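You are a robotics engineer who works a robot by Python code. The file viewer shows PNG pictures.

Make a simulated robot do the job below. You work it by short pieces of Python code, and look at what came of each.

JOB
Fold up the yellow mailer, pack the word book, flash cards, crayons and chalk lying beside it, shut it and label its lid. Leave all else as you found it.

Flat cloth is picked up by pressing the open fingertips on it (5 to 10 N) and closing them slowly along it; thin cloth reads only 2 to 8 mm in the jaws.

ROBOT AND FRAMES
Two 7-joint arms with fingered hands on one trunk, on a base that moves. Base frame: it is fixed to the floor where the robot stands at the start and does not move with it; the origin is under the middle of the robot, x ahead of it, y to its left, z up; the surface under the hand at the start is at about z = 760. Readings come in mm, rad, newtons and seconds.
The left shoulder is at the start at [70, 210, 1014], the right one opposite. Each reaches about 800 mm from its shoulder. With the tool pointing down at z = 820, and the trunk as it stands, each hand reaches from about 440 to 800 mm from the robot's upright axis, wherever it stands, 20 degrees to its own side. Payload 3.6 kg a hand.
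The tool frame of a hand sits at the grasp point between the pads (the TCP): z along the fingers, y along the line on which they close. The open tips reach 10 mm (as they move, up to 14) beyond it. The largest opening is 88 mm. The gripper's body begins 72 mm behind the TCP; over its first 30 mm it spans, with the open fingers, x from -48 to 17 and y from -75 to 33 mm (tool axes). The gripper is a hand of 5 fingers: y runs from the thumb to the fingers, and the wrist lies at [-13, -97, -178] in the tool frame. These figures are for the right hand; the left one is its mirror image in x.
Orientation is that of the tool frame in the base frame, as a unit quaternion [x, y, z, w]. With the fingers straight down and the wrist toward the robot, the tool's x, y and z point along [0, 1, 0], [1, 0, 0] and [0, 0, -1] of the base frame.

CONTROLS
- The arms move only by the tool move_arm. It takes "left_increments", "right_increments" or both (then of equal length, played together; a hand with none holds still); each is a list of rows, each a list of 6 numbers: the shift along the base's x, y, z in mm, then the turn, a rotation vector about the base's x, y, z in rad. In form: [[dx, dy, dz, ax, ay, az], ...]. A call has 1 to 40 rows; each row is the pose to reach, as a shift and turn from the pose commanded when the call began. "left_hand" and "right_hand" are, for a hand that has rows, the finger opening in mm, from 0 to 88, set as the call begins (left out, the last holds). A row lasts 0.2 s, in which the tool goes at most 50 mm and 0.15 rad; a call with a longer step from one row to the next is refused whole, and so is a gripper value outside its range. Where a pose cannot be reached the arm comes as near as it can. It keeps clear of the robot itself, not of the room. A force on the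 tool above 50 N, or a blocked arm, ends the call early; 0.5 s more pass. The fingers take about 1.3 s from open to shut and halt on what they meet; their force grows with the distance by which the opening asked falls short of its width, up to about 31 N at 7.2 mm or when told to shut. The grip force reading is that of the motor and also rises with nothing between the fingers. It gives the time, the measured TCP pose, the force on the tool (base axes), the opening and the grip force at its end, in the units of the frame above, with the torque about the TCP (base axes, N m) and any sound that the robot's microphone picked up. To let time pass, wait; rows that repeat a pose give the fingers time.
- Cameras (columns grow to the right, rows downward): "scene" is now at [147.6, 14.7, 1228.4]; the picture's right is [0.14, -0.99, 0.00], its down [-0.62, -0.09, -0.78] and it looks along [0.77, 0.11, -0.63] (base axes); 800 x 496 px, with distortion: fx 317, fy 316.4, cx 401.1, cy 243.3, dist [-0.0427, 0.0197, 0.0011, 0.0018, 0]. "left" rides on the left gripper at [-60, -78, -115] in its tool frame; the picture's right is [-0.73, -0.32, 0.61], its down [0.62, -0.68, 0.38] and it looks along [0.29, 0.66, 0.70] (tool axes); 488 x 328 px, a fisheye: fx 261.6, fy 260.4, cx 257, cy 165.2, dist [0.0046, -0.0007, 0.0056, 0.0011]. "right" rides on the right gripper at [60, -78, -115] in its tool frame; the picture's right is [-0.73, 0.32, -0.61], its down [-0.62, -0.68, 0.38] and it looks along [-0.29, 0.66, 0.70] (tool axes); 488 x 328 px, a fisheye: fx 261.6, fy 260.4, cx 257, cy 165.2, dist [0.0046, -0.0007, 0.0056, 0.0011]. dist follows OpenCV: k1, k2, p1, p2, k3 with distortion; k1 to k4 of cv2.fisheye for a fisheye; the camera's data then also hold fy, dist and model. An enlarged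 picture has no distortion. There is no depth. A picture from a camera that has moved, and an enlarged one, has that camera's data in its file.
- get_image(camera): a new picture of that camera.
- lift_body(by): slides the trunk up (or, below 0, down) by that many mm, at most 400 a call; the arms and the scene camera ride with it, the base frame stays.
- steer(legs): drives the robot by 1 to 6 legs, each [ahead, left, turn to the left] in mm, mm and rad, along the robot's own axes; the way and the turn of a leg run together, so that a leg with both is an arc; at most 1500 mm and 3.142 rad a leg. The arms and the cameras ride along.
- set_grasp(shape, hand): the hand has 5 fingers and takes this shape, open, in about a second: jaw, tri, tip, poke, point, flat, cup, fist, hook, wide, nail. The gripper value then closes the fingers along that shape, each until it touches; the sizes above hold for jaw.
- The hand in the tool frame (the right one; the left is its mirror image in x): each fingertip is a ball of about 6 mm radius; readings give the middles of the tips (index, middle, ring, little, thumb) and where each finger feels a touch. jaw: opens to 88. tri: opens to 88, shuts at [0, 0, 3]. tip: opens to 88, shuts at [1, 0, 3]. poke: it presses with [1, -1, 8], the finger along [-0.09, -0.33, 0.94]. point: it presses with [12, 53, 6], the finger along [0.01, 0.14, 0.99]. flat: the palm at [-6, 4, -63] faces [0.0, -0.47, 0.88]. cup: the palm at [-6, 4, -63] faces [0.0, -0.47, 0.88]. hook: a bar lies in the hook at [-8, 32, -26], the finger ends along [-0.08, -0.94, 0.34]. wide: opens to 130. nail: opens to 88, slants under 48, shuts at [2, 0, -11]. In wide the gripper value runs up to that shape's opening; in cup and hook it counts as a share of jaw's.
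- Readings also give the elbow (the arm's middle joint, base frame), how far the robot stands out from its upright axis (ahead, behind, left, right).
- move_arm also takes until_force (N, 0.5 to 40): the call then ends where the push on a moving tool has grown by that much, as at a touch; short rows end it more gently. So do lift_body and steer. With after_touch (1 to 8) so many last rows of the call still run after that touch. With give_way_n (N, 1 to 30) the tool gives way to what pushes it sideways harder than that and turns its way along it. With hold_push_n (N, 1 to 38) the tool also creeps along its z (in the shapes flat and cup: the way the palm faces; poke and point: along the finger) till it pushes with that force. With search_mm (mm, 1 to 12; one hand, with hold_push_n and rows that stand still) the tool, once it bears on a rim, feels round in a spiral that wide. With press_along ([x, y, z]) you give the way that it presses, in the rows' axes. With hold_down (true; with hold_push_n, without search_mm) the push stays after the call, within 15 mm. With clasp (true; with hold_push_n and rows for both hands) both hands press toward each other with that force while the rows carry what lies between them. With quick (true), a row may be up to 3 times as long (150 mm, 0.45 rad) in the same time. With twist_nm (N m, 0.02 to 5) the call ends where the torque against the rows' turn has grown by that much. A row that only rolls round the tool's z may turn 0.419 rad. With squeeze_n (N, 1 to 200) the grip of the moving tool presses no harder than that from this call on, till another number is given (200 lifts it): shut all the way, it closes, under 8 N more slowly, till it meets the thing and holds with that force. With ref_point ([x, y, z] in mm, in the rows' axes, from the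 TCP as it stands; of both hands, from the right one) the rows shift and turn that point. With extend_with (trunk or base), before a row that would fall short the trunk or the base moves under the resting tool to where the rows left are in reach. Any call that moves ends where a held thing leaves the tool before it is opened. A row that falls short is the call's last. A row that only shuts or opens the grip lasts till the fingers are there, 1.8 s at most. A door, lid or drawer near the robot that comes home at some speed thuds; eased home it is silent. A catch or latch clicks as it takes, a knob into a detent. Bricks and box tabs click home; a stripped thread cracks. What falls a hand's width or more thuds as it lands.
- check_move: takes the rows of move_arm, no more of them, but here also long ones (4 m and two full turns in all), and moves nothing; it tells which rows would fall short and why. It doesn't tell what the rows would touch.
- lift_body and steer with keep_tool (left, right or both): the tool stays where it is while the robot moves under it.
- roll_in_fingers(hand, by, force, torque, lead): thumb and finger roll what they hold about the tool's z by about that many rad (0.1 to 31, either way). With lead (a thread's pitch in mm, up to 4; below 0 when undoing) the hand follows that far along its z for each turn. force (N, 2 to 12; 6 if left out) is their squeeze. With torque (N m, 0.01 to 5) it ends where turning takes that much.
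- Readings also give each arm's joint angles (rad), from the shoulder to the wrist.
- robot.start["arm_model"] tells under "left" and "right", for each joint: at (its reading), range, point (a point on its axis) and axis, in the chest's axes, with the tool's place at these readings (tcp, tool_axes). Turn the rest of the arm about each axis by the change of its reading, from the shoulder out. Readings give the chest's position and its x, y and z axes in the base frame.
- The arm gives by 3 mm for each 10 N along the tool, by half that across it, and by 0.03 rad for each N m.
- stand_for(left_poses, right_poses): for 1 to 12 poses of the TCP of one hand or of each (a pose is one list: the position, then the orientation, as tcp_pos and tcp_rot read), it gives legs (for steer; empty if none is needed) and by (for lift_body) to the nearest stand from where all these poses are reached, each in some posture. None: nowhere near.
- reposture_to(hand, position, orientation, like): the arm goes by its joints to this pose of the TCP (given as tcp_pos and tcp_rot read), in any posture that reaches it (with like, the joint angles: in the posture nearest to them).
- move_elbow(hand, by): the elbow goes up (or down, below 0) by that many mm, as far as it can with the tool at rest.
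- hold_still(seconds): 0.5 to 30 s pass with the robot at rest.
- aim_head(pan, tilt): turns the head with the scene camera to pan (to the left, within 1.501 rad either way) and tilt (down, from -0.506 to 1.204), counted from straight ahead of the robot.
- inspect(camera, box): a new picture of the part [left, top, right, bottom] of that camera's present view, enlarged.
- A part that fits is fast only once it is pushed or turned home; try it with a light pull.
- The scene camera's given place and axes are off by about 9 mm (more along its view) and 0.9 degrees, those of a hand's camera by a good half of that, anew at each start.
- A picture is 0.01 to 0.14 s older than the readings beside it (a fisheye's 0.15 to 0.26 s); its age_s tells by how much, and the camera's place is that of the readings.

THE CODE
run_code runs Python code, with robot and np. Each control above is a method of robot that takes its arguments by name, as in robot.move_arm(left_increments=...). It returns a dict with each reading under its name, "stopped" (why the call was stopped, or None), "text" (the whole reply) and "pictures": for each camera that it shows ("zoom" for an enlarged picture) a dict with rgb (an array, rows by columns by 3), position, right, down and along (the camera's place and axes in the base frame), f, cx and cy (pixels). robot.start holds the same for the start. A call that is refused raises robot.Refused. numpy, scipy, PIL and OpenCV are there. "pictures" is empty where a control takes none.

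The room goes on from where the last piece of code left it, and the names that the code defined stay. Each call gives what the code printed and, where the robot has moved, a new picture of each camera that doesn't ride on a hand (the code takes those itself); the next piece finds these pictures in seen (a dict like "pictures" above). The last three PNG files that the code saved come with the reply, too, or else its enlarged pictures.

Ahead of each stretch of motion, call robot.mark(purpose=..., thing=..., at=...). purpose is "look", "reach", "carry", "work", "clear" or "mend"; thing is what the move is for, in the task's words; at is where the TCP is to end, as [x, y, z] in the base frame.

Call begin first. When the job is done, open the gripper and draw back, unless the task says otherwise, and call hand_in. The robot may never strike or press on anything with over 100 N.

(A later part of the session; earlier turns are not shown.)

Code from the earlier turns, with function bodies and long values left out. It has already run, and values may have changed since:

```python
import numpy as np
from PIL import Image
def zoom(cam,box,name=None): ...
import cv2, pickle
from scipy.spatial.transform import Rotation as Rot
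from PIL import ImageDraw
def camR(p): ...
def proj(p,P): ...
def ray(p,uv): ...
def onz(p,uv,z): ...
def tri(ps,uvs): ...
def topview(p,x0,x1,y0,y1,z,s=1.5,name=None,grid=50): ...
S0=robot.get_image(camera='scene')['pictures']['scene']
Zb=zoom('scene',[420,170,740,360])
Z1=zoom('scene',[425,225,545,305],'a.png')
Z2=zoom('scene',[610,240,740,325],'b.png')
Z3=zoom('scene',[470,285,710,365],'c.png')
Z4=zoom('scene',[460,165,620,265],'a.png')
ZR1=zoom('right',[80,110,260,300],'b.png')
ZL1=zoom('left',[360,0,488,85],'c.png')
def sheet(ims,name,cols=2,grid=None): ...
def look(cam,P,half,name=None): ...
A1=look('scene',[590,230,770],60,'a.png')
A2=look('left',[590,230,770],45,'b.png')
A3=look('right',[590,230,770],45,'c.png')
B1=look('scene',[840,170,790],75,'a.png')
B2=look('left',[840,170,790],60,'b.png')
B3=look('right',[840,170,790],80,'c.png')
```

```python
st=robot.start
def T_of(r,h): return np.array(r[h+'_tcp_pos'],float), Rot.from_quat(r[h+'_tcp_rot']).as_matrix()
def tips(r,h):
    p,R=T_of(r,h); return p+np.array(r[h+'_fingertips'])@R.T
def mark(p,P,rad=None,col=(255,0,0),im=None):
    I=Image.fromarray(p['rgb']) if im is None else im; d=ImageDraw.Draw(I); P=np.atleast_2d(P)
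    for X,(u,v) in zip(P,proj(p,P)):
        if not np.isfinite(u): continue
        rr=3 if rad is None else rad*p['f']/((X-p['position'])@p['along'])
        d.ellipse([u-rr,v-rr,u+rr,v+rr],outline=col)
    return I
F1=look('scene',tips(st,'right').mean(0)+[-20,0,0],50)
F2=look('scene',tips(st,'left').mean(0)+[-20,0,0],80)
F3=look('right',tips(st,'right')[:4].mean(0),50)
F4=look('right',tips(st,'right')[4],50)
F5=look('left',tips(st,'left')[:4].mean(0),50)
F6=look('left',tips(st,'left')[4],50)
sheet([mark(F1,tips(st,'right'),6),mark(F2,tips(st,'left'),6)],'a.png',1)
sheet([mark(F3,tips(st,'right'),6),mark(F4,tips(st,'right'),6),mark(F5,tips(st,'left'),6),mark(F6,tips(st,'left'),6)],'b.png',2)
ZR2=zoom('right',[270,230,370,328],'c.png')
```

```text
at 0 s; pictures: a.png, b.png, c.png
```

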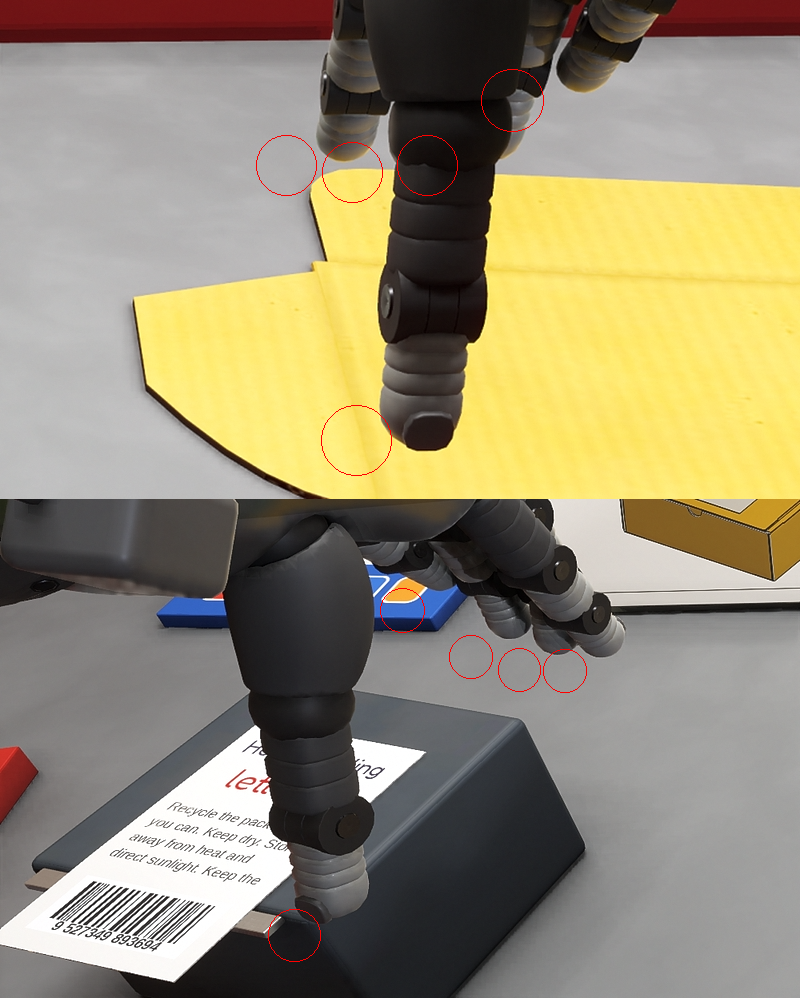

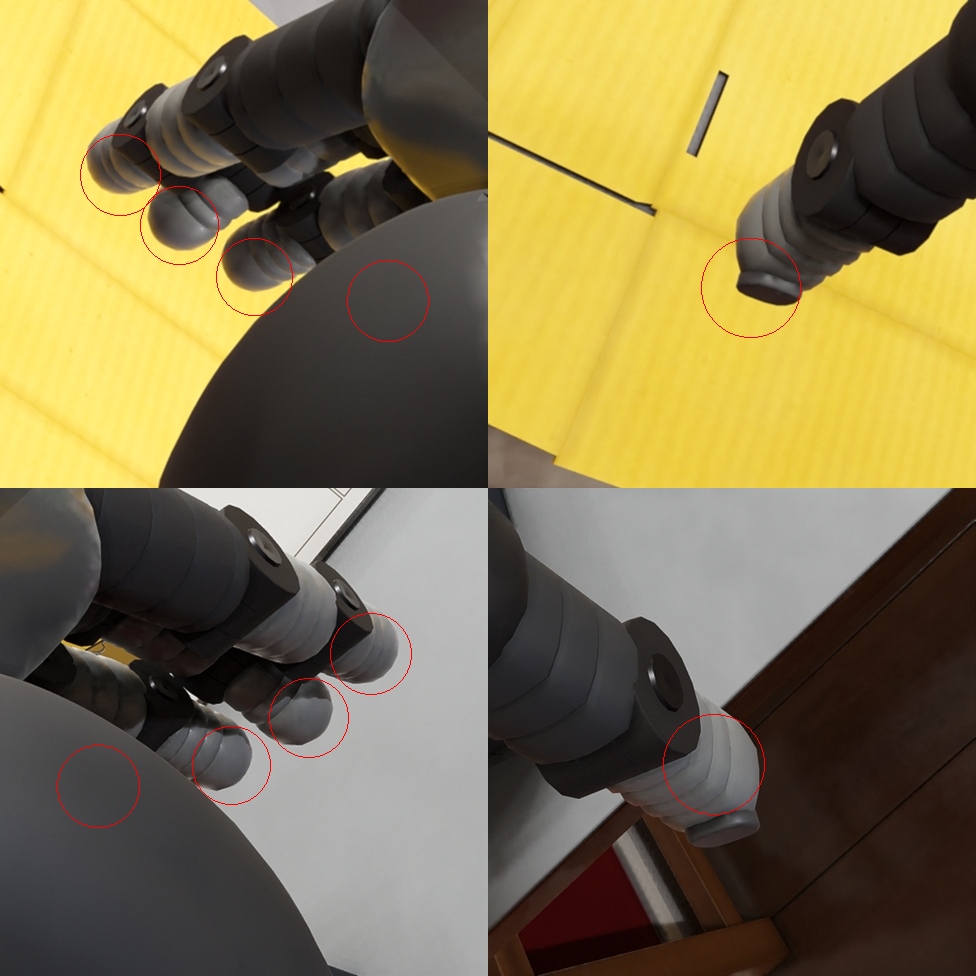

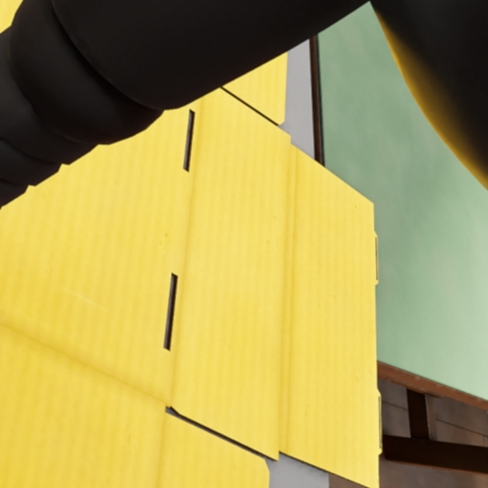

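```python
from scipy.optimize import least_squares
CAL={c:np.zeros(6) for c in ('scene','left','right')}
def fix(p,cam,cal=None):
    c=(CAL if cal is None else cal)[cam]; R=camR(p)
    R2=Rot.from_rotvec(c[3:]).as_matrix()@R
    q=dict(p); q['position']=np.array(p['position'])+c[:3]@R; q['right'],q['down'],q['along']=R2
    return q
s_,l_,r_='scene','left','right'
OBS={ # name: list of (cam,pic,uv)
'ch_or':[(s_,A1,(479,235)),(l_,A2,(268,236)),(r_,A3,(116,291))],
'ch_bl':[(s_,A1,(444,261)),(l_,A2,(270,273)),(r_,A3,(58,292))],
'ch_red':[(s_,A1,(334,339)),(l_,A2,(278,391))],
'cr_or':[(s_,B1,(537,259)),(l_,B2,(293,112)),(r_,B3,(351,250))],
'cr_red':[(s_,B1,(628,217)),(l_,B2,(310,42)),(r_,B3,(415,264))],
'pTL':[(s_,B1,(170,220)),(l_,B2,(101,290)),(r_,B3,(84,41))],
'pTR':[(s_,B1,(243,219)),(l_,B2,(138,243)),(r_,B3,(145,87))],
'pBR':[(s_,B1,(249,329)),(l_,B2,(201,305)),(r_,B3,(119,158))],
'pBL':[(s_,B1,(175,330)),(l_,B2,(166,349)),(r_,B3,(58,120))],
'fBR':[(s_,B1,(412,352)),(l_,B2,(304,216)),(r_,B3,(230,250))],
'liR':[(s_,Z1,(79,133)),(r_,ZR1,(243,73)),(l_,ZL1,(56,250))],
'liF':[(s_,Z1,(74,425)),(r_,ZR1,(104,244)),(l_,ZL1,(213,287))],
'slLR':[(s_,Z1,(541,215)),(r_,ZR1,(406,222)),(l_,ZL1,(265,76))],
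'slLF':[(s_,Z1,(585,387)),(r_,ZR1,(367,320)),(l_,ZL1,(400,67))],
'earLR':[(s_,Z1,(301,42)),(r_,ZR1,(372,86)),(l_,ZL1,(81,160))],
'earLF':[(s_,Z3,(36,241)),(r_,ZR1,(181,427)),(l_,ZL1,(470,183))],
'slRR':[(s_,Z2,(38,152)),(r_,ZR2,(189,140))],
'slRF':[(s_,Z2,(143,319)),(r_,ZR2,(171,312))],
'riR':[(s_,Z2,(452,122)),(r_,ZR2,(374,202))],
'wingL':[(s_,Z4,(53,187)),(r_,ZR1,(435,5))],
}
nomR=np.array([[5,49,2],[-9,50,3],[-23,50,0],[-36,48,-16],[0,-50,1]],float); nomL=nomR*[-1,1,1]
pR,RR=T_of(st,'right'); pL,RL=T_of(st,'left'); tR=pR+nomR@RR.T; tL=pL+nomL@RL.T
KNOWN=[(s_,F1,(346,133),tR[0],1.2),(s_,F1,(420,412),tR[4],1.5),(s_,F1,(585,65),tR[3],1.5),
(s_,F2,(603,137),tL[0],1.5),(s_,F2,(506,119),tL[2],1.5),(s_,F2,(332,393),tL[4],2),
(r_,F3,(120,160),tR[0],1),(r_,F3,(181,218),tR[1],1),(r_,F3,(255,259),tR[2],1),(r_,F4,(287,248),tR[4],2),
(l_,F5,(366,162),tL[0],1),(l_,F5,(301,224),tL[1],1),(l_,F5,(220,269),tL[2],1),(l_,F6,(232,297),tL[4],2)]
SAMEZ=[['slLR','slLF','slRR','slRF'],['ch_or','ch_bl','ch_red'],['cr_or','cr_red']]
ZKNOWN={}
def BA(verbose=True):
    names=list(OBS); cams=[s_,l_,r_]
    X0=np.array([tri([fix(p,c) for c,p,u in OBS[n]],[u for c,p,u in OBS[n]])[0] for n in names])
    def res(x):
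        cal={c:x[6*i:6*i+6]*[1,1,1,.001,.001,.001] for i,c in enumerate(cams)}; X=x[18:].reshape(-1,3); o=[]
        for n,P in zip(names,X):
            for c,p,uv in OBS[n]:
                q=fix(p,c,cal); o+=list((proj(q,P)[0]-uv)/np.hypot(1.0,q['f']*0.0006))
        for c,p,uv,P,sg in KNOWN:
            q=fix(p,c,cal); o+=list((proj(q,P)[0]-uv)*((P-q['position'])@q['along'])/q['f']/sg)
        for g in SAMEZ:
            z=np.array([X[names.index(n),2] for n in g]); o+=list((z-z.mean())/0.3)
        for n,(z,sg) in ZKNOWN.items(): o.append((X[names.index(n),2]-z)/sg)
        o+=list(x[0:3]/[6,6,9])+list(x[3:6]/10)+list(x[6:9]/3.5)+list(x[9:12]/6)+list(x[12:15]/3.5)+list(x[15:18]/6)
        return np.array(o)
    x0=np.r_[np.concatenate([CAL[c]/[1,1,1,.001,.001,.001] for c in cams]),X0.ravel()]
    s=least_squares(res,x0,loss='soft_l1',f_scale=2)
    cov=np.linalg.inv(s.jac.T@s.jac); sd=np.sqrt(np.diag(cov))
    for i,c in enumerate(cams):
        CAL[c]=s.x[6*i:6*i+6]*[1,1,1,.001,.001,.001]; print(c,s.x[6*i:6*i+6],sd[6*i:6*i+6])
    X=s.x[18:].reshape(-1,3)
    print('rms',np.sqrt(np.mean(s.fun**2)),'max',np.abs(s.fun).max())
    if verbose:
        for k,(n,P) in enumerate(zip(names,X)): print(n,P,sd[18+3*k:21+3*k])
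    return dict(zip(names,X))
PT=BA()
```

```text
scene [-0.71  4.01  2.13  6.7  17.83 12.47] [2.16 1.92 0.99 3.91 3.77 2.04]
left [ 0.24 -0.62  4.51  8.65 -4.13  1.02] [0.89 0.96 1.64 4.17 3.8  2.09]
right [ -2.11   0.88  -7.55   2.57  -6.73 -10.69] [0.9  0.82 1.52 3.65 3.74 2.69]
rms 0.4857182463279223 max 2.1573857040868245
ch_or [583.61 215.78 770.76] [2.01 0.84 2.23]
ch_bl [571.39 222.98 770.8 ] [1.97 0.85 2.23]
ch_red [535.17 243.97 770.81] [1.83 0.92 2.22]
cr_or [856.86 124.38 769.84] [3.83 1.22 2.96]
cr_red [903.81  83.38 769.87] [4.16 1.33 2.98]
pTL [776.67 281.5  824.33] [3.04 1.39 2.36]
pTR [782.76 248.54 824.23] [3.06 1.28 2.38]
pBR [759.29 244.17 780.45] [3.03 1.29 2.59]
pBL [750.86 276.08 781.51] [3.   1.41 2.57]
fBR [767.23 168.66 769.9 ] [3.1  1.09 2.67]
liR [703.92  32.8  760.56] [2.71 0.93 2.68]
liF [562.02  22.08 760.61] [1.83 0.76 2.33]
slLR [ 684.91 -130.46  761.04] [2.57 1.39 2.64]
slLF [ 604.   -136.61  760.99] [2.11 1.33 2.62]
earLR [772.51 -47.64 760.95] [3.32 1.32 2.95]
earLF [505.84 -67.69 761.16] [1.61 0.99 2.41]
slRR [ 701.42 -353.38  760.96] [2.63 2.67 2.64]
slRF [ 620.47 -359.43  761.  ] [2.21 2.58 2.63]
riR [ 745.95 -513.95  759.37] [3.31 4.06 3.28]
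wingL [908.55 -51.91 762.38] [10.36  1.92  7.05]
at 0 s; pictures: none, as the robot has not moved
```

```python
c0=(PT['slLR']+PT['slLF']+PT['slRR']+PT['slRF'])/4
ey=(PT['slLR']+PT['slLF']-PT['slRR']-PT['slRF']); ey[2]=0; ey/=np.linalg.norm(ey); ex=np.array([ey[1],-ey[0],0])
yaw0=np.arctan2(ex[1],ex[0]); print(c0,np.degrees(yaw0))
def boxview(ps,c,yaw,x0,x1,y0,y1,z=0,s=2,name=None,grid=20):
    R=Rot.from_euler('z',yaw).as_matrix()
    xs=np.arange(x1,x0,-1/s); ys=np.arange(y1,y0,-1/s)
    X,Y=np.meshgrid(xs,ys,indexing='ij'); P=np.c_[X.ravel(),Y.ravel(),np.full(X.size,z)]@R.T+c
    out=np.zeros(X.shape+(3,),'u1')
    for p in ps:
        uv=np.nan_to_num(proj(p,P),nan=-10); H,W=p['rgb'].shape[:2]
        im=cv2.remap(p['rgb'],uv[:,0].reshape(X.shape).astype('f4'),uv[:,1].reshape(X.shape).astype('f4'),cv2.INTER_CUBIC)
        m=((uv[:,0]>1)&(uv[:,0]<W-2)&(uv[:,1]>1)&(uv[:,1]<H-2)).reshape(X.shape); out[m]=im[m]
    I=Image.fromarray(out); d=ImageDraw.Draw(I)
    if grid:
        for x in range(int(np.ceil(x0/grid))*grid,int(x1),grid):
            d.text((0,(x1-x)*s-5),str(x),fill=(0,0,255))
            for y in range(int(np.ceil(y0/grid))*grid,int(y1),grid):
                u,v=(y1-y)*s,(x1-x)*s
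                d.line([u-1,v,u+1,v],fill=(0,0,255)); d.line([u,v-1,u,v+1],fill=(0,0,255))
        for y in range(int(np.ceil(y0/grid))*grid,int(y1),grid): d.text(((y1-y)*s-8,0),str(y),fill=(0,0,255))
    if name: I.save(name)
    return I
ps=[fix(p,s_) for p in (S0,Zb,Z4,Z3,Z2,Z1)]
boxview(ps,c0,yaw0,-200,440,-320,320,0,2,'a.png')
boxview(ps,c0,yaw0,-170,170,0,290,0,4,'b.png',10)
def tobox(P,c=None,yaw=None): 
    return (np.array(P)-(c0 if c is None else c))@Rot.from_euler('z',yaw0 if yaw is None else yaw).as_matrix()
for n in PT: print(n,tobox(PT[n]))
```

```text
[ 652.7  -244.97  760.99] 4.23115192292584
ch_or [-34.91 464.59   9.76]
ch_bl [-46.56 472.67   9.81]
ch_red [-81.13 496.28   9.82]
cr_or [230.86 353.28   8.84]
cr_red [274.65 308.92   8.88]
pTL [162.47 515.89  63.34]
pTR [166.12 482.57  63.24]
pBR [142.39 479.95  19.45]
pBL [136.34 512.39  20.52]
fBR [144.73 404.05   8.9 ]
liR [ 71.58 273.23  -0.44]
liF [-70.72 273.01  -0.38]
slLR [ 40.57 111.83   0.04]
slLF [-40.57 111.65  -0.01]
earLR [134.05 187.96  -0.05]
earLF [-133.38  187.64    0.17]
slRR [  40.59 -111.71   -0.04]
slRF [ -40.59 -111.77    0.  ]
riR [  73.15 -275.13   -1.63]
wingL [269.4  173.66   1.38]
at 0 s; pictures: a.png, b.png
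```

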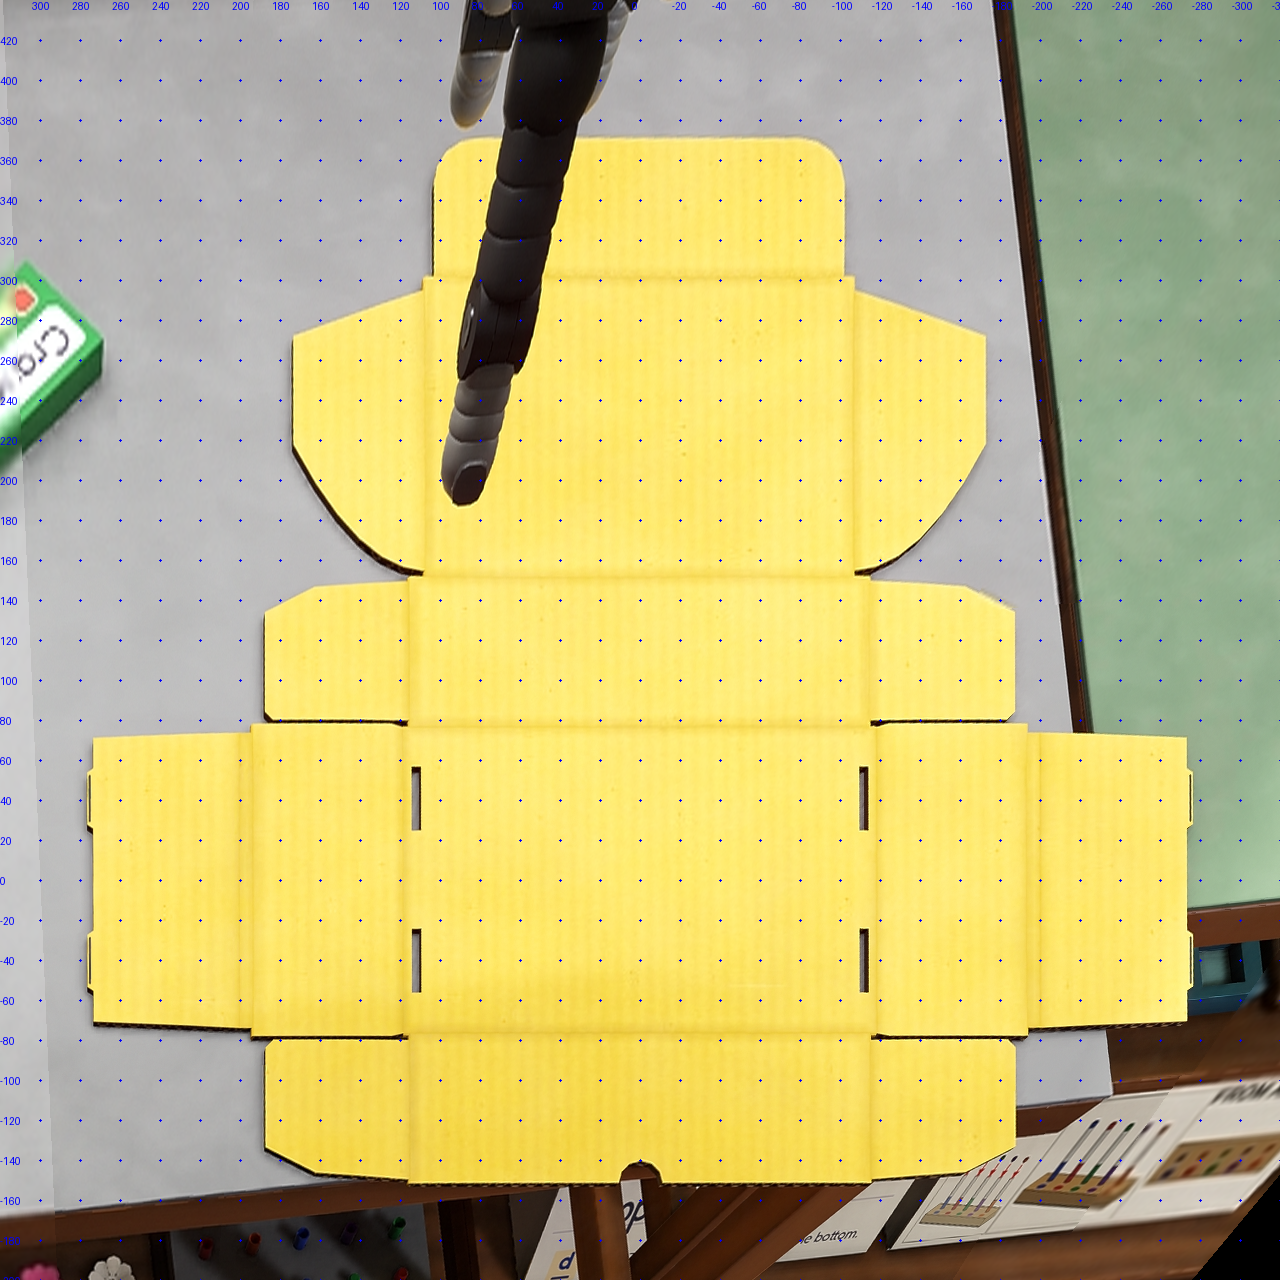

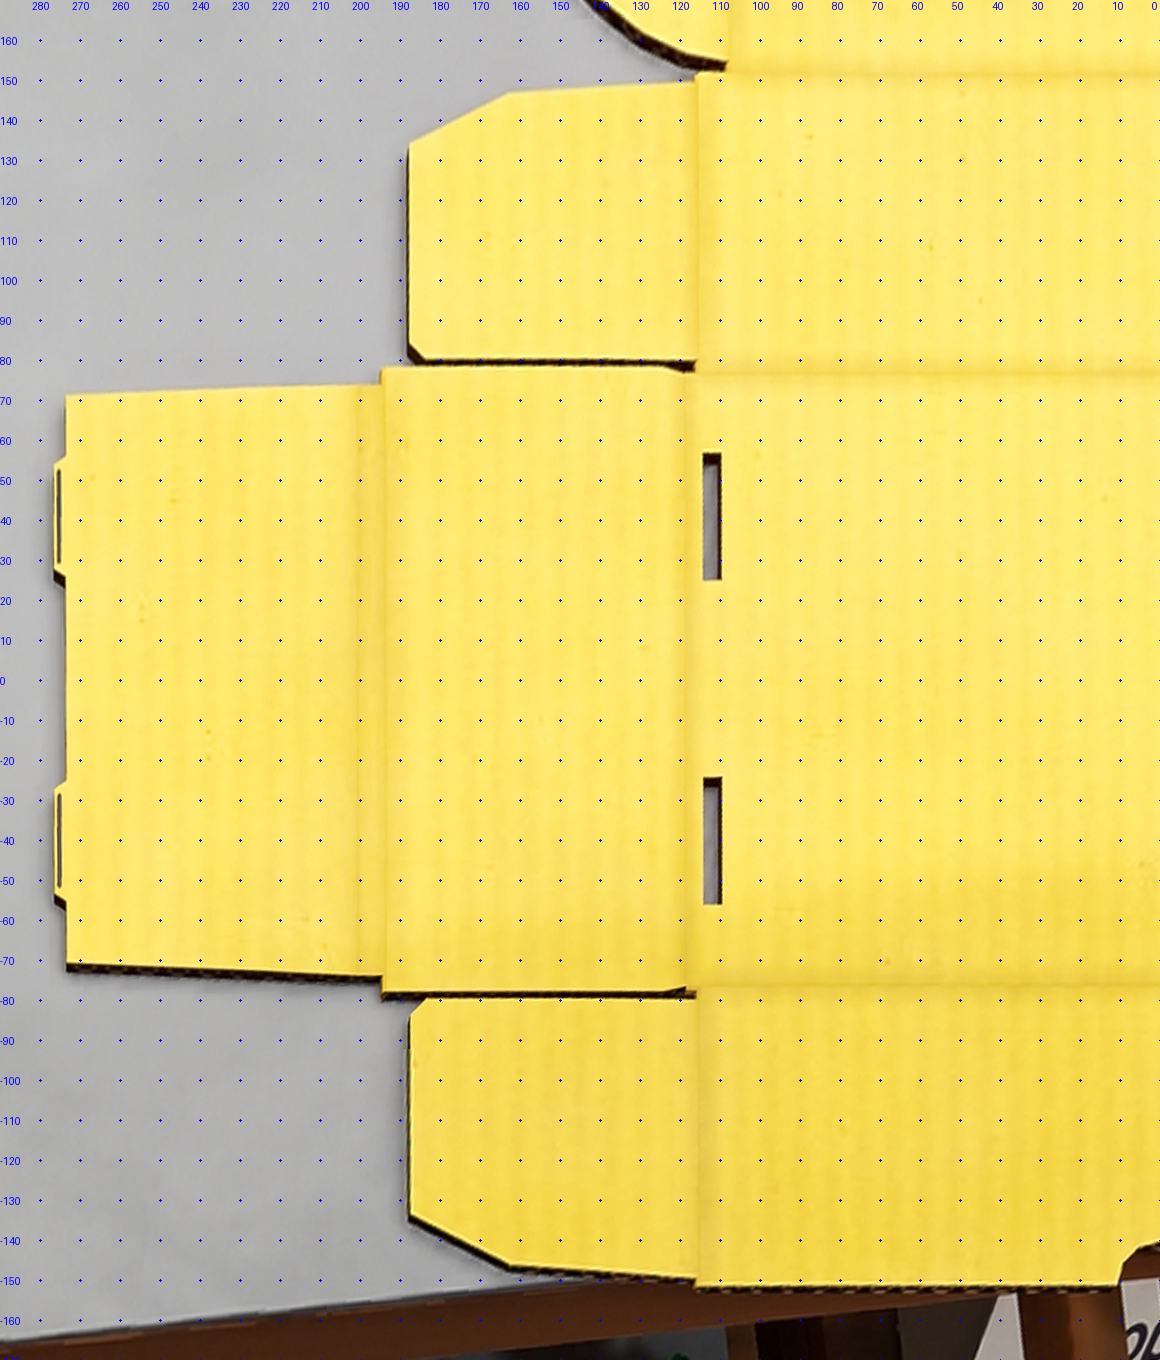

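```python
Sf=fix(S0,s_)
print('legs on floor',onz(Sf,[(560,450),(188,457),(205,395)],0))
print('table edge',onz(Sf,[(0,340),(200,337),(480,334),(722,328),(572,169),(170,174),(100,232)],758))
G1=zoom('scene',[500,320,740,470],'a.png')
G2=zoom('scene',[650,260,800,350],'b.png')
G3=zoom('scene',[100,230,240,320],'c.png')
print([m for m in dir(robot) if not m.startswith('_')])
```

```text
legs on floor [[ 603.98 -457.44    0.  ]
 [ 373.79  787.31    0.  ]
 [ 573.31  862.62    0.  ]]
table edge [[ 337.73  746.4   758.  ]
 [ 398.16  409.82  758.  ]
 [ 484.89  -65.91  758.  ]
 [ 565.16 -490.02  758.  ]
 [1177.94 -383.22  758.  ]
 [ 936.72  911.35  758.  ]
 [ 629.29  858.62  758.  ]]
['Refused', 'start']
at 0 s; pictures: a.png, b.png, c.png
```

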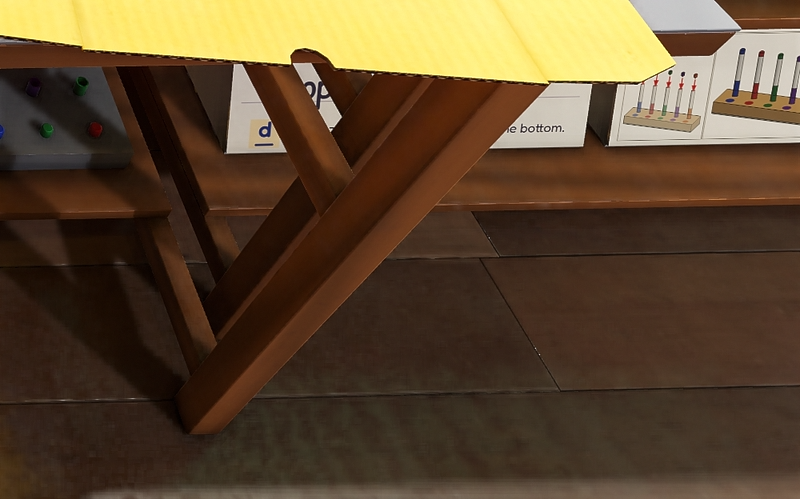

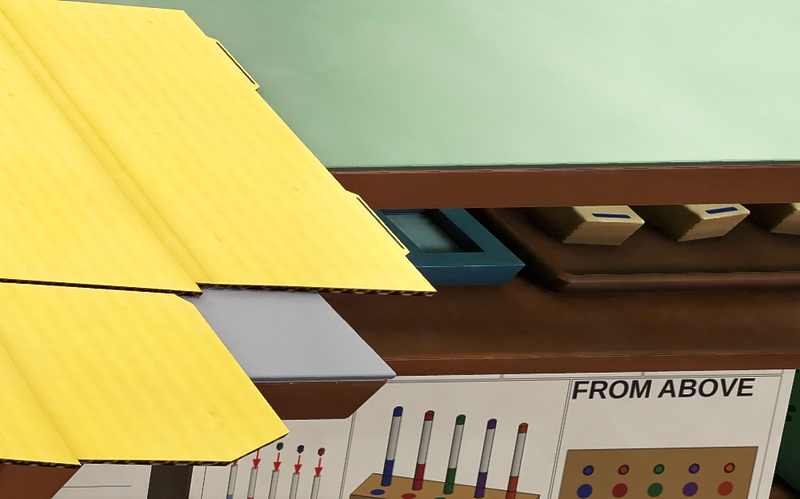

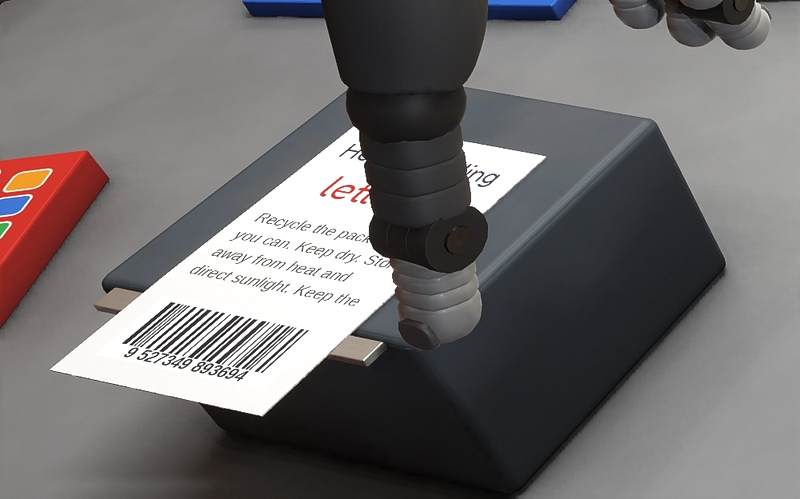

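```python
AM=robot.start['arm_model']
def rotm(a,t):
    K=np.array([[0,-a[2],a[1]],[a[2],0,-a[0]],[-a[1],a[0],0]]); return np.eye(3)+np.sin(t)*K+(1-np.cos(t))*K@K
ARM={}
for h in ('left','right'):
    m=AM[h]; ax=np.array(m['axis']); ax/=np.linalg.norm(ax,axis=1)[:,None]
    U,S,Vt=np.linalg.svd(np.array(m['tool_axes']).T)
    ARM[h]=dict(at=np.array(m['at']),lo=np.array(m['range'])[:,0],hi=np.array(m['range'])[:,1],pt=np.array(m['point']),ax=ax,tcp=np.array(m['tcp']),R=U@Vt)
def fk(h,q):
    a=ARM[h]; R=np.eye(3); t=np.zeros(3); P=[];A=[]
    for i in range(7):
        P.append(R@a['pt'][i]+t); A.append(R@a['ax'][i])
        Ri=rotm(a['ax'][i],q[i]-a['at'][i]); t=t+R@(a['pt'][i]-Ri@a['pt'][i]); R=R@Ri
    return R@a['tcp']+t,R@a['R'],np.array(P),np.array(A)
def ik(h,p,R,q0,it=60,center=0.05):
    a=ARM[h]; q=np.array(q0,float); mid=(a['lo']+a['hi'])/2; half=(a['hi']-a['lo'])/2
    for k in range(it):
        pp,RR,P,A=fk(h,q); e=np.r_[(p-pp)/200,Rot.from_matrix(R@RR.T).as_rotvec()]
        J=np.r_[np.cross(A,pp-P).T/200,A.T]
        x=(q-mid)/half; g=-center*x**5*(1 if k<it-10 else 0)
        W=np.ones(7)
        for _ in range(2):
            Jw=J*W; Ji=Jw.T@np.linalg.inv(Jw@Jw.T+1e-3*np.eye(6))
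            dq=W*(Ji@e+(np.eye(7)-Ji@Jw)@(g*4))
            blk=((q<=a['lo']+1e-3)&(dq<0))|((q>=a['hi']-1e-3)&(dq>0))
            if not blk.any(): break
            W[blk]=0
        n=np.abs(dq).max(); dq*=min(1,0.3/max(n,1e-9)); q=np.clip(q+dq,a['lo'],a['hi'])
    pp,RR,P,A=fk(h,q)
    return q,np.linalg.norm(p-pp),np.linalg.norm(Rot.from_matrix(R@RR.T).as_rotvec()),np.minimum(q-a['lo'],a['hi']-q).min()
RSTD=np.array([[0,1,0],[1,0,0],[0,0,-1]],float).T
def ori(yaw=0,pitch=0,roll=0):
    # degrees; pitch>0 tips the fingers forward (wrist lower); roll>0 turns about the forward axis (left side up); yaw>0 to the left
    return Rot.from_euler('ZXY',[yaw,roll,-pitch],degrees=True).as_matrix()@RSTD
def evalstand(h,poses,stand,q0,show=True):
    # stand = (u,v,heading deg,shoulder w) in box frame
    Rz=Rot.from_euler('z',stand[2],degrees=True).as_matrix(); o=np.array([stand[0],stand[1],stand[3]]); q=q0; out=[]
    for p,R in poses:
        q,ep,er,m=ik(h,Rz.T@(np.array(p)-o),Rz.T@R,q); P=fk(h,q)[2]
        out.append((ep,er,m))
        if show: print('  ',np.round(p),'err %.0f %.2f margin %.2f'%(ep,er,m),q,'elbow',np.round(P[3]),'wrist',np.round(P[5]))
    return np.array(out),q
qL=np.array(st['left_joint angles']); qR=np.array(st['right_joint angles'])
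P=fk('right',qR)[2]; print('lengths',np.linalg.norm(P[3]-P[1]),np.linalg.norm(P[5]-P[3]))
p,R,P,A=fk('right',qR); print('wrist pts in tool',(P[4:]-p)@R, A[6]@R)
FT=np.array([-9,89,-17.])
def at(tip,P,R): return (np.array(P,float)-R@np.array(tip,float),R)
posesR=[at(FT,(-140,-60,-12),ori(30,0)),at(FT,(-85,-60,62),ori(30,0)),at(FT,(-40,-60,55),ori(30,0)),
 at(FT,(135,-210,8),ori(80,12)),at(FT,(135,-95,8),ori(80,12)),at(FT,(120,-95,35),ori(80,5,-35)),at(FT,(85,-95,55),ori(85,-10,-60)),at(FT,(55,-95,55),ori(90,-10,-70))]
posesL=[((25,30,10),ori(-70,0)),((-76,0,55),ori(0,0)),((-35,40,10),ori(-70,15))]
for stand in [(-480,-30,0,253),(-450,-30,0,353),(-420,-60,0,300)]:
    print(stand); evalstand('right',posesR,stand,qR); evalstand('left',posesL,stand,qL)
```

```text
lengths 308.2133023979104 292.6651520499783
wrist pts in tool [[-194.28 -173.56 -159.21]
 [ -12.64  -96.84 -177.77]
 [ -12.58  -63.81 -133.85]] [-0.   0.6  0.8]
(-480, -30, 0, 253)
   [-222.  -97.  -29.] err 47 0.16 margin 0.00 [ 1.78  0.36 -2.28  2.51 -2.52  1.18 -1.24] elbow [ 360. -300.   42.] wrist [ 238.  -84. -113.]
   [-167.  -97.   45.] err 28 0.13 margin 0.00 [ 1.89  0.67 -1.98  2.51 -2.13  1.13 -1.67] elbow [ 316. -380.   71.] wrist [ 282. -105.  -22.]
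   [-122.  -97.   38.] err 5 0.02 margin 0.00 [ 1.75  0.78 -1.92  2.51 -2.31  1.16 -1.74] elbow [ 303. -407.   33.] wrist [ 289. -123.  -36.]
   [ 112. -291.  -27.] err 7 0.07 margin 0.00 [ 1.67  0.6  -2.57  0.84 -2.86 -1.14 -1.99] elbow [ 331. -371.    2.] wrist [ 585. -403. -140.]
   [ 112. -176.  -27.] err 1 0.01 margin 0.00 [ 1.79  0.47 -2.57  1.15 -2.86 -0.8  -1.89] elbow [ 347. -337.   37.] wrist [ 581. -279. -129.]
   [ 112. -182.   10.] err 0 0.00 margin 0.08 [ 1.97  0.7  -2.49  1.73 -2.59 -0.03 -2.69] elbow [ 303. -395.   75.] wrist [ 487. -247.  -98.]
   [  74. -185.   47.] err 14 0.05 margin 0.00 [ 1.65  1.   -1.97  2.14 -2.86  0.7  -3.  ] elbow [ 257. -454.    3.] wrist [ 395. -213.  -88.]
   [  53. -186.   46.] err 26 0.44 margin 0.00 [ 1.08  1.15 -1.37  2.22 -2.86  0.68 -3.  ] elbow [ 204. -479.  -67.] wrist [ 368. -240.  -99.]
   [25 30 10] err 9 0.02 margin 0.00 [-1.15  2.57  0.79  1.81  2.17 -0.35 -0.48] elbow [321. 359.  92.] wrist [475. 164. -62.]
   [-76   0  55] err 23 0.10 margin 0.00 [-1.15  2.57  1.11  2.38  0.99 -1.23  1.94] elbow [321. 354. 100.] wrist [313.  84. -11.]
   [-35  40  10] err 0 0.00 margin 0.05 [-1.1   2.41  0.63  2.07  0.55  0.05  1.02] elbow [293. 401.  88.] wrist [409. 206. -96.]
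(-450, -30, 0, 353)
   [-222.  -97.  -29.] err 14 0.13 margin 0.00 [ 1.59  0.08 -2.57  2.51 -2.86  1.41 -0.83] elbow [ 375. -218.  -19.] wrist [ 168.  -96. -186.]
   [-167.  -97.   45.] err 27 0.06 margin 0.00 [ 1.89  0.23 -2.57  2.51 -2.86  1.07 -0.89] elbow [ 362. -265.   74.] wrist [ 235. -112. -141.]
   [-122.  -97.   38.] err 0 0.00 margin 0.01 [ 1.24  0.8  -1.88  2.5  -2.8   1.28 -1.75] elbow [ 285. -412.  -85.] wrist [ 251. -126. -137.]
   [ 112. -291.  -27.] err 0 0.00 margin 0.00 [ 1.51  0.6  -2.56  0.9  -2.86 -0.99 -2.13] elbow [ 328. -372.  -39.] wrist [ 551. -393. -226.]
   [ 112. -176.  -27.] err 0 0.00 margin 0.00 [ 1.58  0.46 -2.57  1.12 -2.76 -0.72 -2.1 ] elbow [ 350. -332.  -20.] wrist [ 551. -278. -226.]
   [ 112. -182.   10.] err 0 0.00 margin 0.13 [ 1.51  0.82 -2.15  1.7  -2.73  0.09 -2.87] elbow [ 292. -420.  -29.] wrist [ 457. -247. -198.]
   [  74. -185.   47.] err 32 0.34 margin 0.00 [ 1.09  1.05 -1.58  2.07 -2.86  0.68 -3.  ] elbow [ 225. -464.  -81.] wrist [ 383. -232. -165.]
   [  53. -186.   46.] err 49 0.71 margin 0.00 [ 0.51  1.12 -0.98  2.14 -2.86  0.6  -3.  ] elbow [ 158. -477. -128.] wrist [ 352. -264. -177.]
   [25 30 10] err 56 0.07 margin 0.00 [-1.15  2.57  0.55  1.98  1.3  -0.03  0.32] elbow [320. 364.  86.] wrist [ 423.  194. -129.]
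   [-76   0  55] err 57 0.21 margin 0.00 [-1.15  2.57  0.77  2.44  0.66 -1.    2.16] elbow [321. 359.  91.] wrist [300. 126. -84.]
   [-35  40  10] err 35 0.03 margin 0.00 [-1.15  2.57  0.37  2.11 -1.26 -0.32  2.79] elbow [319. 367.  83.] wrist [ 373.  219. -163.]
(-420, -60, 0, 300)
   [-222.  -97.  -29.] err 40 0.14 margin 0.00 [ 1.82 -0.4  -2.53  2.51 -2.62  1.41 -0.32] elbow [341. -76.  46.] wrist [ 144.  -58. -169.]
   [-167.  -97.   45.] err 41 0.17 margin 0.00 [ 2.05  0.07 -2.24  2.51 -2.31  1.09 -1.  ] elbow [ 349. -210.  125.] wrist [221. -42. -77.]
   [-122.  -97.   38.] err 21 0.08 margin 0.00 [ 1.81  0.41 -2.16  2.51 -2.47  1.2  -1.3 ] elbow [ 354. -311.   53.] wrist [248. -76. -85.]
   [ 112. -291.  -27.] err 8 0.08 margin 0.00 [ 1.71  0.74 -2.57  1.28 -2.86 -0.81 -2.14] elbow [ 307. -405.    9.] wrist [ 519. -370. -190.]
   [ 112. -176.  -27.] err 0 0.00 margin 0.00 [ 1.78  0.52 -2.57  1.45 -2.8  -0.54 -2.03] elbow [ 341. -350.   33.] wrist [ 521. -248. -173.]
   [ 112. -182.   10.] err 0 0.00 margin 0.16 [ 1.66  0.86 -2.17  1.93 -2.67  0.26 -2.84] elbow [ 287. -427.    3.] wrist [ 427. -217. -145.]
   [  74. -185.   47.] err 25 0.23 margin 0.00 [ 1.26  1.03 -1.67  2.27 -2.86  0.89 -3.  ] elbow [ 242. -459.  -59.] wrist [ 349. -193. -117.]
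   [  53. -186.   46.] err 36 0.42 margin 0.00 [ 1.26  1.12 -1.67  2.33 -2.86  0.81 -3.  ] elbow [ 219. -475.  -51.] wrist [ 334. -213. -111.]
   [25 30 10] err 0 0.00 margin 0.00 [-1.15  2.53  0.63  1.99  1.81 -0.17 -0.19] elbow [315. 372.  86.] wrist [ 424.  185. -112.]
   [-76   0  55] err 54 0.48 margin 0.00 [-1.06  2.57  0.3   2.51  2.86  0.88 -0.38] elbow [309. 369. 106.] wrist [ 269.  202. -131.]
   [-35  40  10] err 0 0.00 margin 0.06 [-1.09  2.41  0.38  2.22  1.87  0.25 -0.44] elbow [288. 407.  86.] wrist [ 349.  235. -143.]
at 0 s; pictures: none, as the robot has not moved
```

```python
import scipy; print(scipy.__version__)
for h in ('left','right'):
    p,R,P,A=fk(h,np.zeros(7)); print(h); print(np.c_[P,A]); print(p); print(R)
```

```text
1.16.1
left
[[  67.6   141.4     0.4     0.     -1.     -0.  ]
 [  67.6   209.3     0.5     1.     -0.      0.  ]
 [  67.83  209.43  -91.53   -0.     -0.      1.  ]
 [  97.53  209.61 -306.26    0.     -1.     -0.  ]
 [  68.74  209.73 -399.52   -0.     -0.      1.  ]
 [  69.2   209.92 -597.52    0.     -1.     -0.  ]
 [  69.37  210.02 -652.54   -0.     -0.      1.  ]]
[  40.07  197.54 -797.92]
[[-0.   0.8 -0.6]
 [ 1.   0.   0. ]
 [ 0.  -0.6 -0.8]]
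right
[[  67.6  -143.3     0.2     0.     -1.     -0.  ]
 [  67.56 -211.3     0.15   -1.      0.     -0.  ]
 [  67.78 -211.15  -91.94    0.      0.     -1.  ]
 [  97.38 -210.92 -306.6    -0.     -1.     -0.  ]
 [  68.57 -210.87 -399.85    0.      0.     -1.  ]
 [  69.07 -210.66 -597.89   -0.     -1.     -0.  ]
 [  69.17 -210.68 -652.85    0.      0.     -1.  ]]
[  39.94 -197.97 -798.21]
[[ 0.   0.8 -0.6]
 [ 1.   0.   0. ]
 [ 0.  -0.6 -0.8]]
at 0 s; pictures: none, as the robot has not moved
```

```python
LO=ARM['left']['lo']; HI=ARM['left']['hi']
R0T=np.array([[0,0.7975,-0.6033],[1,0,0],[0,-0.6033,-0.7975]])
def wrist_tool(h): return np.array([-12.6 if h=='right' else 12.6,-96.9,-177.8])
SH={'left':np.array([67.6,209.3,0.5]),'right':np.array([67.6,-211.3,0.15])}
_E=np.array([29.8,0,-306.7]); _F=np.array([-28.4,0,-291.3])
_q4=np.linspace(0.2,2.513,400); _W=_E+Rot.from_euler('y',-_q4[:,None]).apply(_F); _d=np.linalg.norm(_W,axis=1)
PSI=np.linspace(-np.pi,np.pi,120,endpoint=False)
def allik(h,p,R):
    # chest frame -> (n_psi,2 wrist branches,7), margin, elbow
    s=1 if h=='left' else -1
    W=p+R@wrist_tool(h)-SH[h]; d=np.linalg.norm(W)
    if d>_d[0] or d<_d[-1]: return None
    q4=np.interp(-d,-_d,_q4); W0=_E+Rot.from_euler('y',-q4).apply(_F)
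    n=W/d; n0=W0/np.linalg.norm(W0)
    e0=_E-n0*(_E@n0); e0/=np.linalg.norm(e0)
    dn=np.array([0,0,-1.])-n*(-n[2]); dn/=np.linalg.norm(dn); sd=np.cross(n,dn)*s
    e=np.cos(PSI)[:,None]*dn+np.sin(PSI)[:,None]*sd
    B0=np.array([n0,e0,np.cross(n0,e0)]).T
    B=np.stack([np.tile(n,(len(PSI),1)),e,np.cross(n,e)],axis=2); Rs=B@B0.T
    a=Rot.from_matrix(Rs).as_euler('YXZ'); qa=np.c_[-a[:,0],s*a[:,1],s*a[:,2]]
    wrap=lambda x:(x+np.pi)%(2*np.pi)-np.pi
    qb=np.c_[wrap(qa[:,0]+np.pi),np.pi-qa[:,1],wrap(qa[:,2]+np.pi)]
    Rw=(Rs@Rot.from_euler('y',-q4).as_matrix()).transpose(0,2,1)@R@R0T.T
    b=Rot.from_matrix(Rw).as_euler('ZYZ'); w1=np.c_[s*b[:,0],-b[:,1],s*b[:,2]]; w2=np.c_[wrap(w1[:,0]+np.pi),-w1[:,1],wrap(w1[:,2]+np.pi)]
    ma=np.minimum(qa-LO[:3],HI[:3]-qa).min(1); mb=np.minimum(qb-LO[:3],HI[:3]-qb).min(1)
    qs=np.where((ma>=mb)[:,None],qa,qb)
    Q=np.stack([np.c_[qs,np.full(len(PSI),q4),w] for w in (w1,w2)],axis=1)
    M=np.minimum(Q-LO,HI-Q).min(2); E=SH[h]+Rs@_E
    return Q,M,E
import warnings; warnings.filterwarnings('ignore')
for h,q in (('left',qL),('right',qR)):
    p,R,_,_=fk(h,q); Q,M,E=allik(h,p,R); k=np.unravel_index(np.abs(Q-q).max(2).argmin(),M.shape); print(Q[k],q,np.degrees(PSI[k[0]]))
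def ev(h,poses,stand,show=True):
    Rz=Rot.from_euler('z',stand[2],degrees=True).as_matrix(); o=np.array([stand[0],stand[1],stand[3]]); out=[]
    for p,R in poses:
        r=allik(h,Rz.T@(np.array(p)-o),Rz.T@R)
        if r is None:
            out.append((-1,-1)); 
            if show: print('   ',np.round(p),'out of reach')
            continue
        Q,M,E=r; ok=(E[:,2]+stand[3]>90)&(E[:,1]*(1 if h=='left' else -1)>190)&(np.abs(PSI)<2.3); M=np.where(ok[:,None],M,-1); t='    %s'%np.round(p)
        for b in (0,1):
            k=M[:,b].argmax(); g=PSI[M[:,b]>0.02]
            t+=' | %s m%.2f psi %d [%s]'%('-+'[b],M[k,b],np.degrees(PSI[k]),'%d..%d'%(np.degrees(g.min()),np.degrees(g.max())) if len(g) else '')
        out.append((M[:,0].max(),M[:,1].max()))
        if show: print(t)
    return np.array(out)
for stand in [(-480,-30,0,253),(-480,-30,0,400),(-430,-30,0,450)]:
    print(stand); ev('right',posesR,stand); ev('left',posesL,stand)
```

```text
[ 0.13  1.68  0.34  2.36  1.51 -1.38  0.85] [ 0.09  1.68  0.39  2.37  1.51 -1.39  0.85] 83.99999999999997
[ 1.98  0.52 -1.62  1.68 -1.8   1.42 -1.96] [ 1.99  0.52 -1.64  1.68 -1.79  1.41 -1.95] 99.0
(-480, -30, 0, 253)
    [-222.  -97.  -29.] out of reach
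    [-167.  -97.   45.] out of reach
    [-122.  -97.   38.] out of reach
    [ 112. -291.  -27.] | - m0.28 psi 101 [63..113] | + m0.35 psi 122 [63..128]
    [ 112. -176.  -27.] | - m0.48 psi 95 [45..117] | + m0.57 psi 110 [45..128]
    [ 112. -182.   10.] | - m0.78 psi 81 [56..128] | + m0.74 psi 77 [56..128]
    [  74. -185.   47.] | - m0.37 psi 63 [63..128] | + m0.16 psi 63 [63..83]
    [  53. -186.   46.] | - m0.29 psi 68 [68..128] | + m0.12 psi 117 [108..128]
    [25 30 10] | - m0.70 psi 99 [54..128] | + m0.27 psi 122 [54..128]
    [-76   0  55] | - m0.19 psi 126 [113..128] | + m0.19 psi 126 [113..128]
    [-35  40  10] | - m0.44 psi 63 [63..128] | + m0.24 psi 117 [63..128]
(-480, -30, 0, 400)
    [-222.  -97.  -29.] | - m0.18 psi -27 [-27..108] | + m-0.12 psi 56 []
    [-167.  -97.   45.] | - m0.07 psi 56 [38..122] | + m-0.10 psi 81 []
    [-122.  -97.   38.] | - m0.20 psi 72 [27..126] | + m0.01 psi 77 []
    [ 112. -291.  -27.] out of reach
    [ 112. -176.  -27.] | - m0.44 psi 90 [-129..110] | + m0.51 psi 117 [-129..128]
    [ 112. -182.   10.] | - m1.07 psi 86 [-9..128] | + m1.03 psi 83 [-9..128]
    [  74. -185.   47.] | - m0.66 psi 20 [-3..128] | + m0.23 psi -3 [-3..128]
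    [  53. -186.   46.] | - m0.64 psi 18 [-3..128] | + m0.52 psi 108 [-3..128]
    [25 30 10] | - m0.82 psi 92 [20..128] | + m0.39 psi 56 [20..128]
    [-76   0  55] | - m0.19 psi 126 [108..128] | + m0.19 psi 126 [108..128]
    [-35  40  10] | - m0.72 psi 65 [9..117] | + m0.58 psi 54 [9..128]
(-430, -30, 0, 450)
    [-222.  -97.  -29.] | - m0.30 psi -45 [-45..86] | + m0.12 psi 36 [0..81]
    [-167.  -97.   45.] | - m0.11 psi -24 [-24..110] | + m-0.18 psi 47 []
    [-122.  -97.   38.] | - m0.21 psi 29 [-15..119] | + m-0.25 psi 36 []
    [ 112. -291.  -27.] | - m0.29 psi 99 [-129..113] | + m0.33 psi 128 [-129..128]
    [ 112. -176.  -27.] | - m0.56 psi 86 [9..110] | + m0.66 psi 110 [9..128]
    [ 112. -182.   10.] | - m1.00 psi 72 [-9..128] | + m0.94 psi 77 [-9..128]
    [  74. -185.   47.] | - m0.64 psi 18 [-3..128] | + m0.34 psi 113 [-3..128]
    [  53. -186.   46.] | - m0.66 psi 20 [-3..128] | + m0.63 psi 18 [-3..128]
    [25 30 10] | - m0.88 psi 90 [11..128] | + m0.42 psi 50 [11..128]
    [-76   0  55] | - m0.08 psi 126 [117..128] | + m0.08 psi 126 [117..128]
    [-35  40  10] | - m0.70 psi 56 [0..128] | + m0.65 psi 54 [0..128]
at 0 s; pictures: none, as the robot has not moved
```

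```python
def Rz_(a): return Rot.from_euler('z',a).as_matrix()
BOX=dict(c=c0.copy(),yaw=yaw0)
def W(P): return BOX['c']+np.array(P,float)@Rz_(BOX['yaw']).T
def WR(R): return Rz_(BOX['yaw'])@R
def B(P): return (np.array(P,float)-BOX['c'])@Rz_(BOX['yaw'])
LAST=st
def upd(r,show=True):
    global LAST; LAST=r
    if show:
        print('t',r['clock'],'stopped:',r['stopped'],'base',r['robot x, y, heading'],'chest z',r['chest position'][2])
        for h in ('left','right'):
            p,R=T_of(r,h); e=Rot.from_matrix(Rz_(BOX['yaw']).T@R@RSTD.T).as_euler('ZXY',degrees=True)
            print(' ',h[0].upper(),'box',np.round(B(p),1),'ypr',np.round([e[0],-e[2],e[1]],1),'F',np.round(np.array(r[h+'_force'])@Rz_(BOX['yaw']),1),'gap',r[h+'_finger_gap'],'grip',r[h+'_grip_force'],'q',r[h+'_joint angles'])
        known=('clock','left_','right_','trunk travel','robot x','stands out','chest ','head pan')
        for ln in r['text'].split('\n'):
            if ln.strip() and (not ln.startswith(known) or 'touch' in ln or 'mean' in ln): print('  >',ln)
    return r
tgt=W((-470,-20,0)); print(tgt)
robot.mark(purpose='reach',thing='yellow mailer',at=W((25,30,60)).round().tolist())
r=upd(robot.lift_body(by=170))
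r=upd(robot.steer(legs=[[float(tgt[0])-11,float(tgt[1])-7,float(yaw0)]]))
r=upd(robot.aim_head(pan=0.0,tilt=1.0))
print(r['text'])
```

```text
[ 185.45 -299.59  760.99]
t 2.8 stopped: None base [-0.3, 0.0, -0.001] chest z 1181.7
  L box [-217.5  570.9  372.6] ypr [-4.2 -0.2 -0.1] F [0.3 0.1 0.9] gap 87.7 grip 0.0 q [0.086, 1.679, 0.4, 2.363, 1.518, -1.391, 0.848]
  R box [-75.5 183.8 394.4] ypr [-4.3 -0.2 -0.2] F [-0.  -0.2  0.3] gap 87.8 grip 0.0 q [1.993, 0.515, -1.641, 1.681, -1.787, 1.417, -1.953]
t 5.8 stopped: None base [180.1, -302.2, 0.078] chest z 1182.3
  L box [-84.3 288.  373.1] ypr [ 0.4 -0.2  0. ] F [ 0.3 -0.   0.1] gap 87.7 grip 0.0 q [0.086, 1.679, 0.4, 2.361, 1.518, -1.391, 0.846]
  R box [ 89.3 -86.6 395.5] ypr [ 0.4 -0.1 -0.1] F [ 0.3 -0.6  0.1] gap 87.8 grip 0.0 q [1.993, 0.515, -1.639, 1.679, -1.787, 1.417, -1.955]
t 7.0 stopped: None base [180.1, -302.2, 0.078] chest z 1182.3
  L box [-84.  287.8 373. ] ypr [ 0.4 -0.2  0. ] F [ 0.5 -0.3  0.6] gap 87.7 grip 0.0 q [0.086, 1.679, 0.4, 2.361, 1.518, -1.391, 0.846]
  R box [ 89.7 -86.8 395.3] ypr [ 0.4 -0.1 -0.1] F [0.4 0.2 0.2] gap 87.8 grip 0.1 q [1.993, 0.515, -1.639, 1.679, -1.787, 1.417, -1.955]
clock: 7.0
left_tcp_pos: [547.7, 35.8, 1134.0]
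left_tcp_rot: [0.678, 0.735, -0.001, -0.001]
left_force: [0.5, -0.3, 0.6]
left_ft_torque: [-0.02, -0.01, -0.03]
left_finger_gap: 87.7
left_grip_force: 0.0
left_shape: jaw
left_fingertips: [[-5.1, 49.3, 1.5], [9.2, 49.3, 2.7], [23.2, 49.8, -0.1], [35.9, 48.4, -15.9], [-0.5, -50.3, 1.1]]
left_joint angles: [0.086, 1.679, 0.4, 2.361, 1.518, -1.391, 0.846]
left_elbow: [232.0, 214.0, 1229.3]
right_tcp_pos: [748.6, -324.9, 1156.3]
right_tcp_rot: [0.678, 0.735, -0.001, 0.0]
right_force: [0.4, 0.2, 0.2]
right_ft_torque: [0.0, -0.01, 0.01]
right_finger_gap: 87.8
right_grip_force: 0.1
right_shape: jaw
right_fingertips: [[4.5, 48.3, 1.8], [-9.0, 50.4, 3.4], [-23.1, 50.1, 0.6], [-35.5, 47.5, -15.9], [0.0, -49.9, 1.2]]
right_joint angles: [1.993, 0.515, -1.639, 1.679, -1.787, 1.417, -1.955]
right_elbow: [530.4, -612.8, 1295.3]
trunk travel left (down, up): [-718.0, 222.0]
robot x, y, heading: [180.1, -302.2, 0.078]
stands out: [628.0, 267.0, 585.0, 399.0]
chest position: [182.6, -302.3, 1182.3]
chest axes: [[0.9967, 0.0809, -0.0023], [-0.0809, 0.9967, -0.001], [0.0022, 0.0012, 1.0]]
head pan, tilt: [0.002, 1.0]
at 7 s; pictures: scene
```

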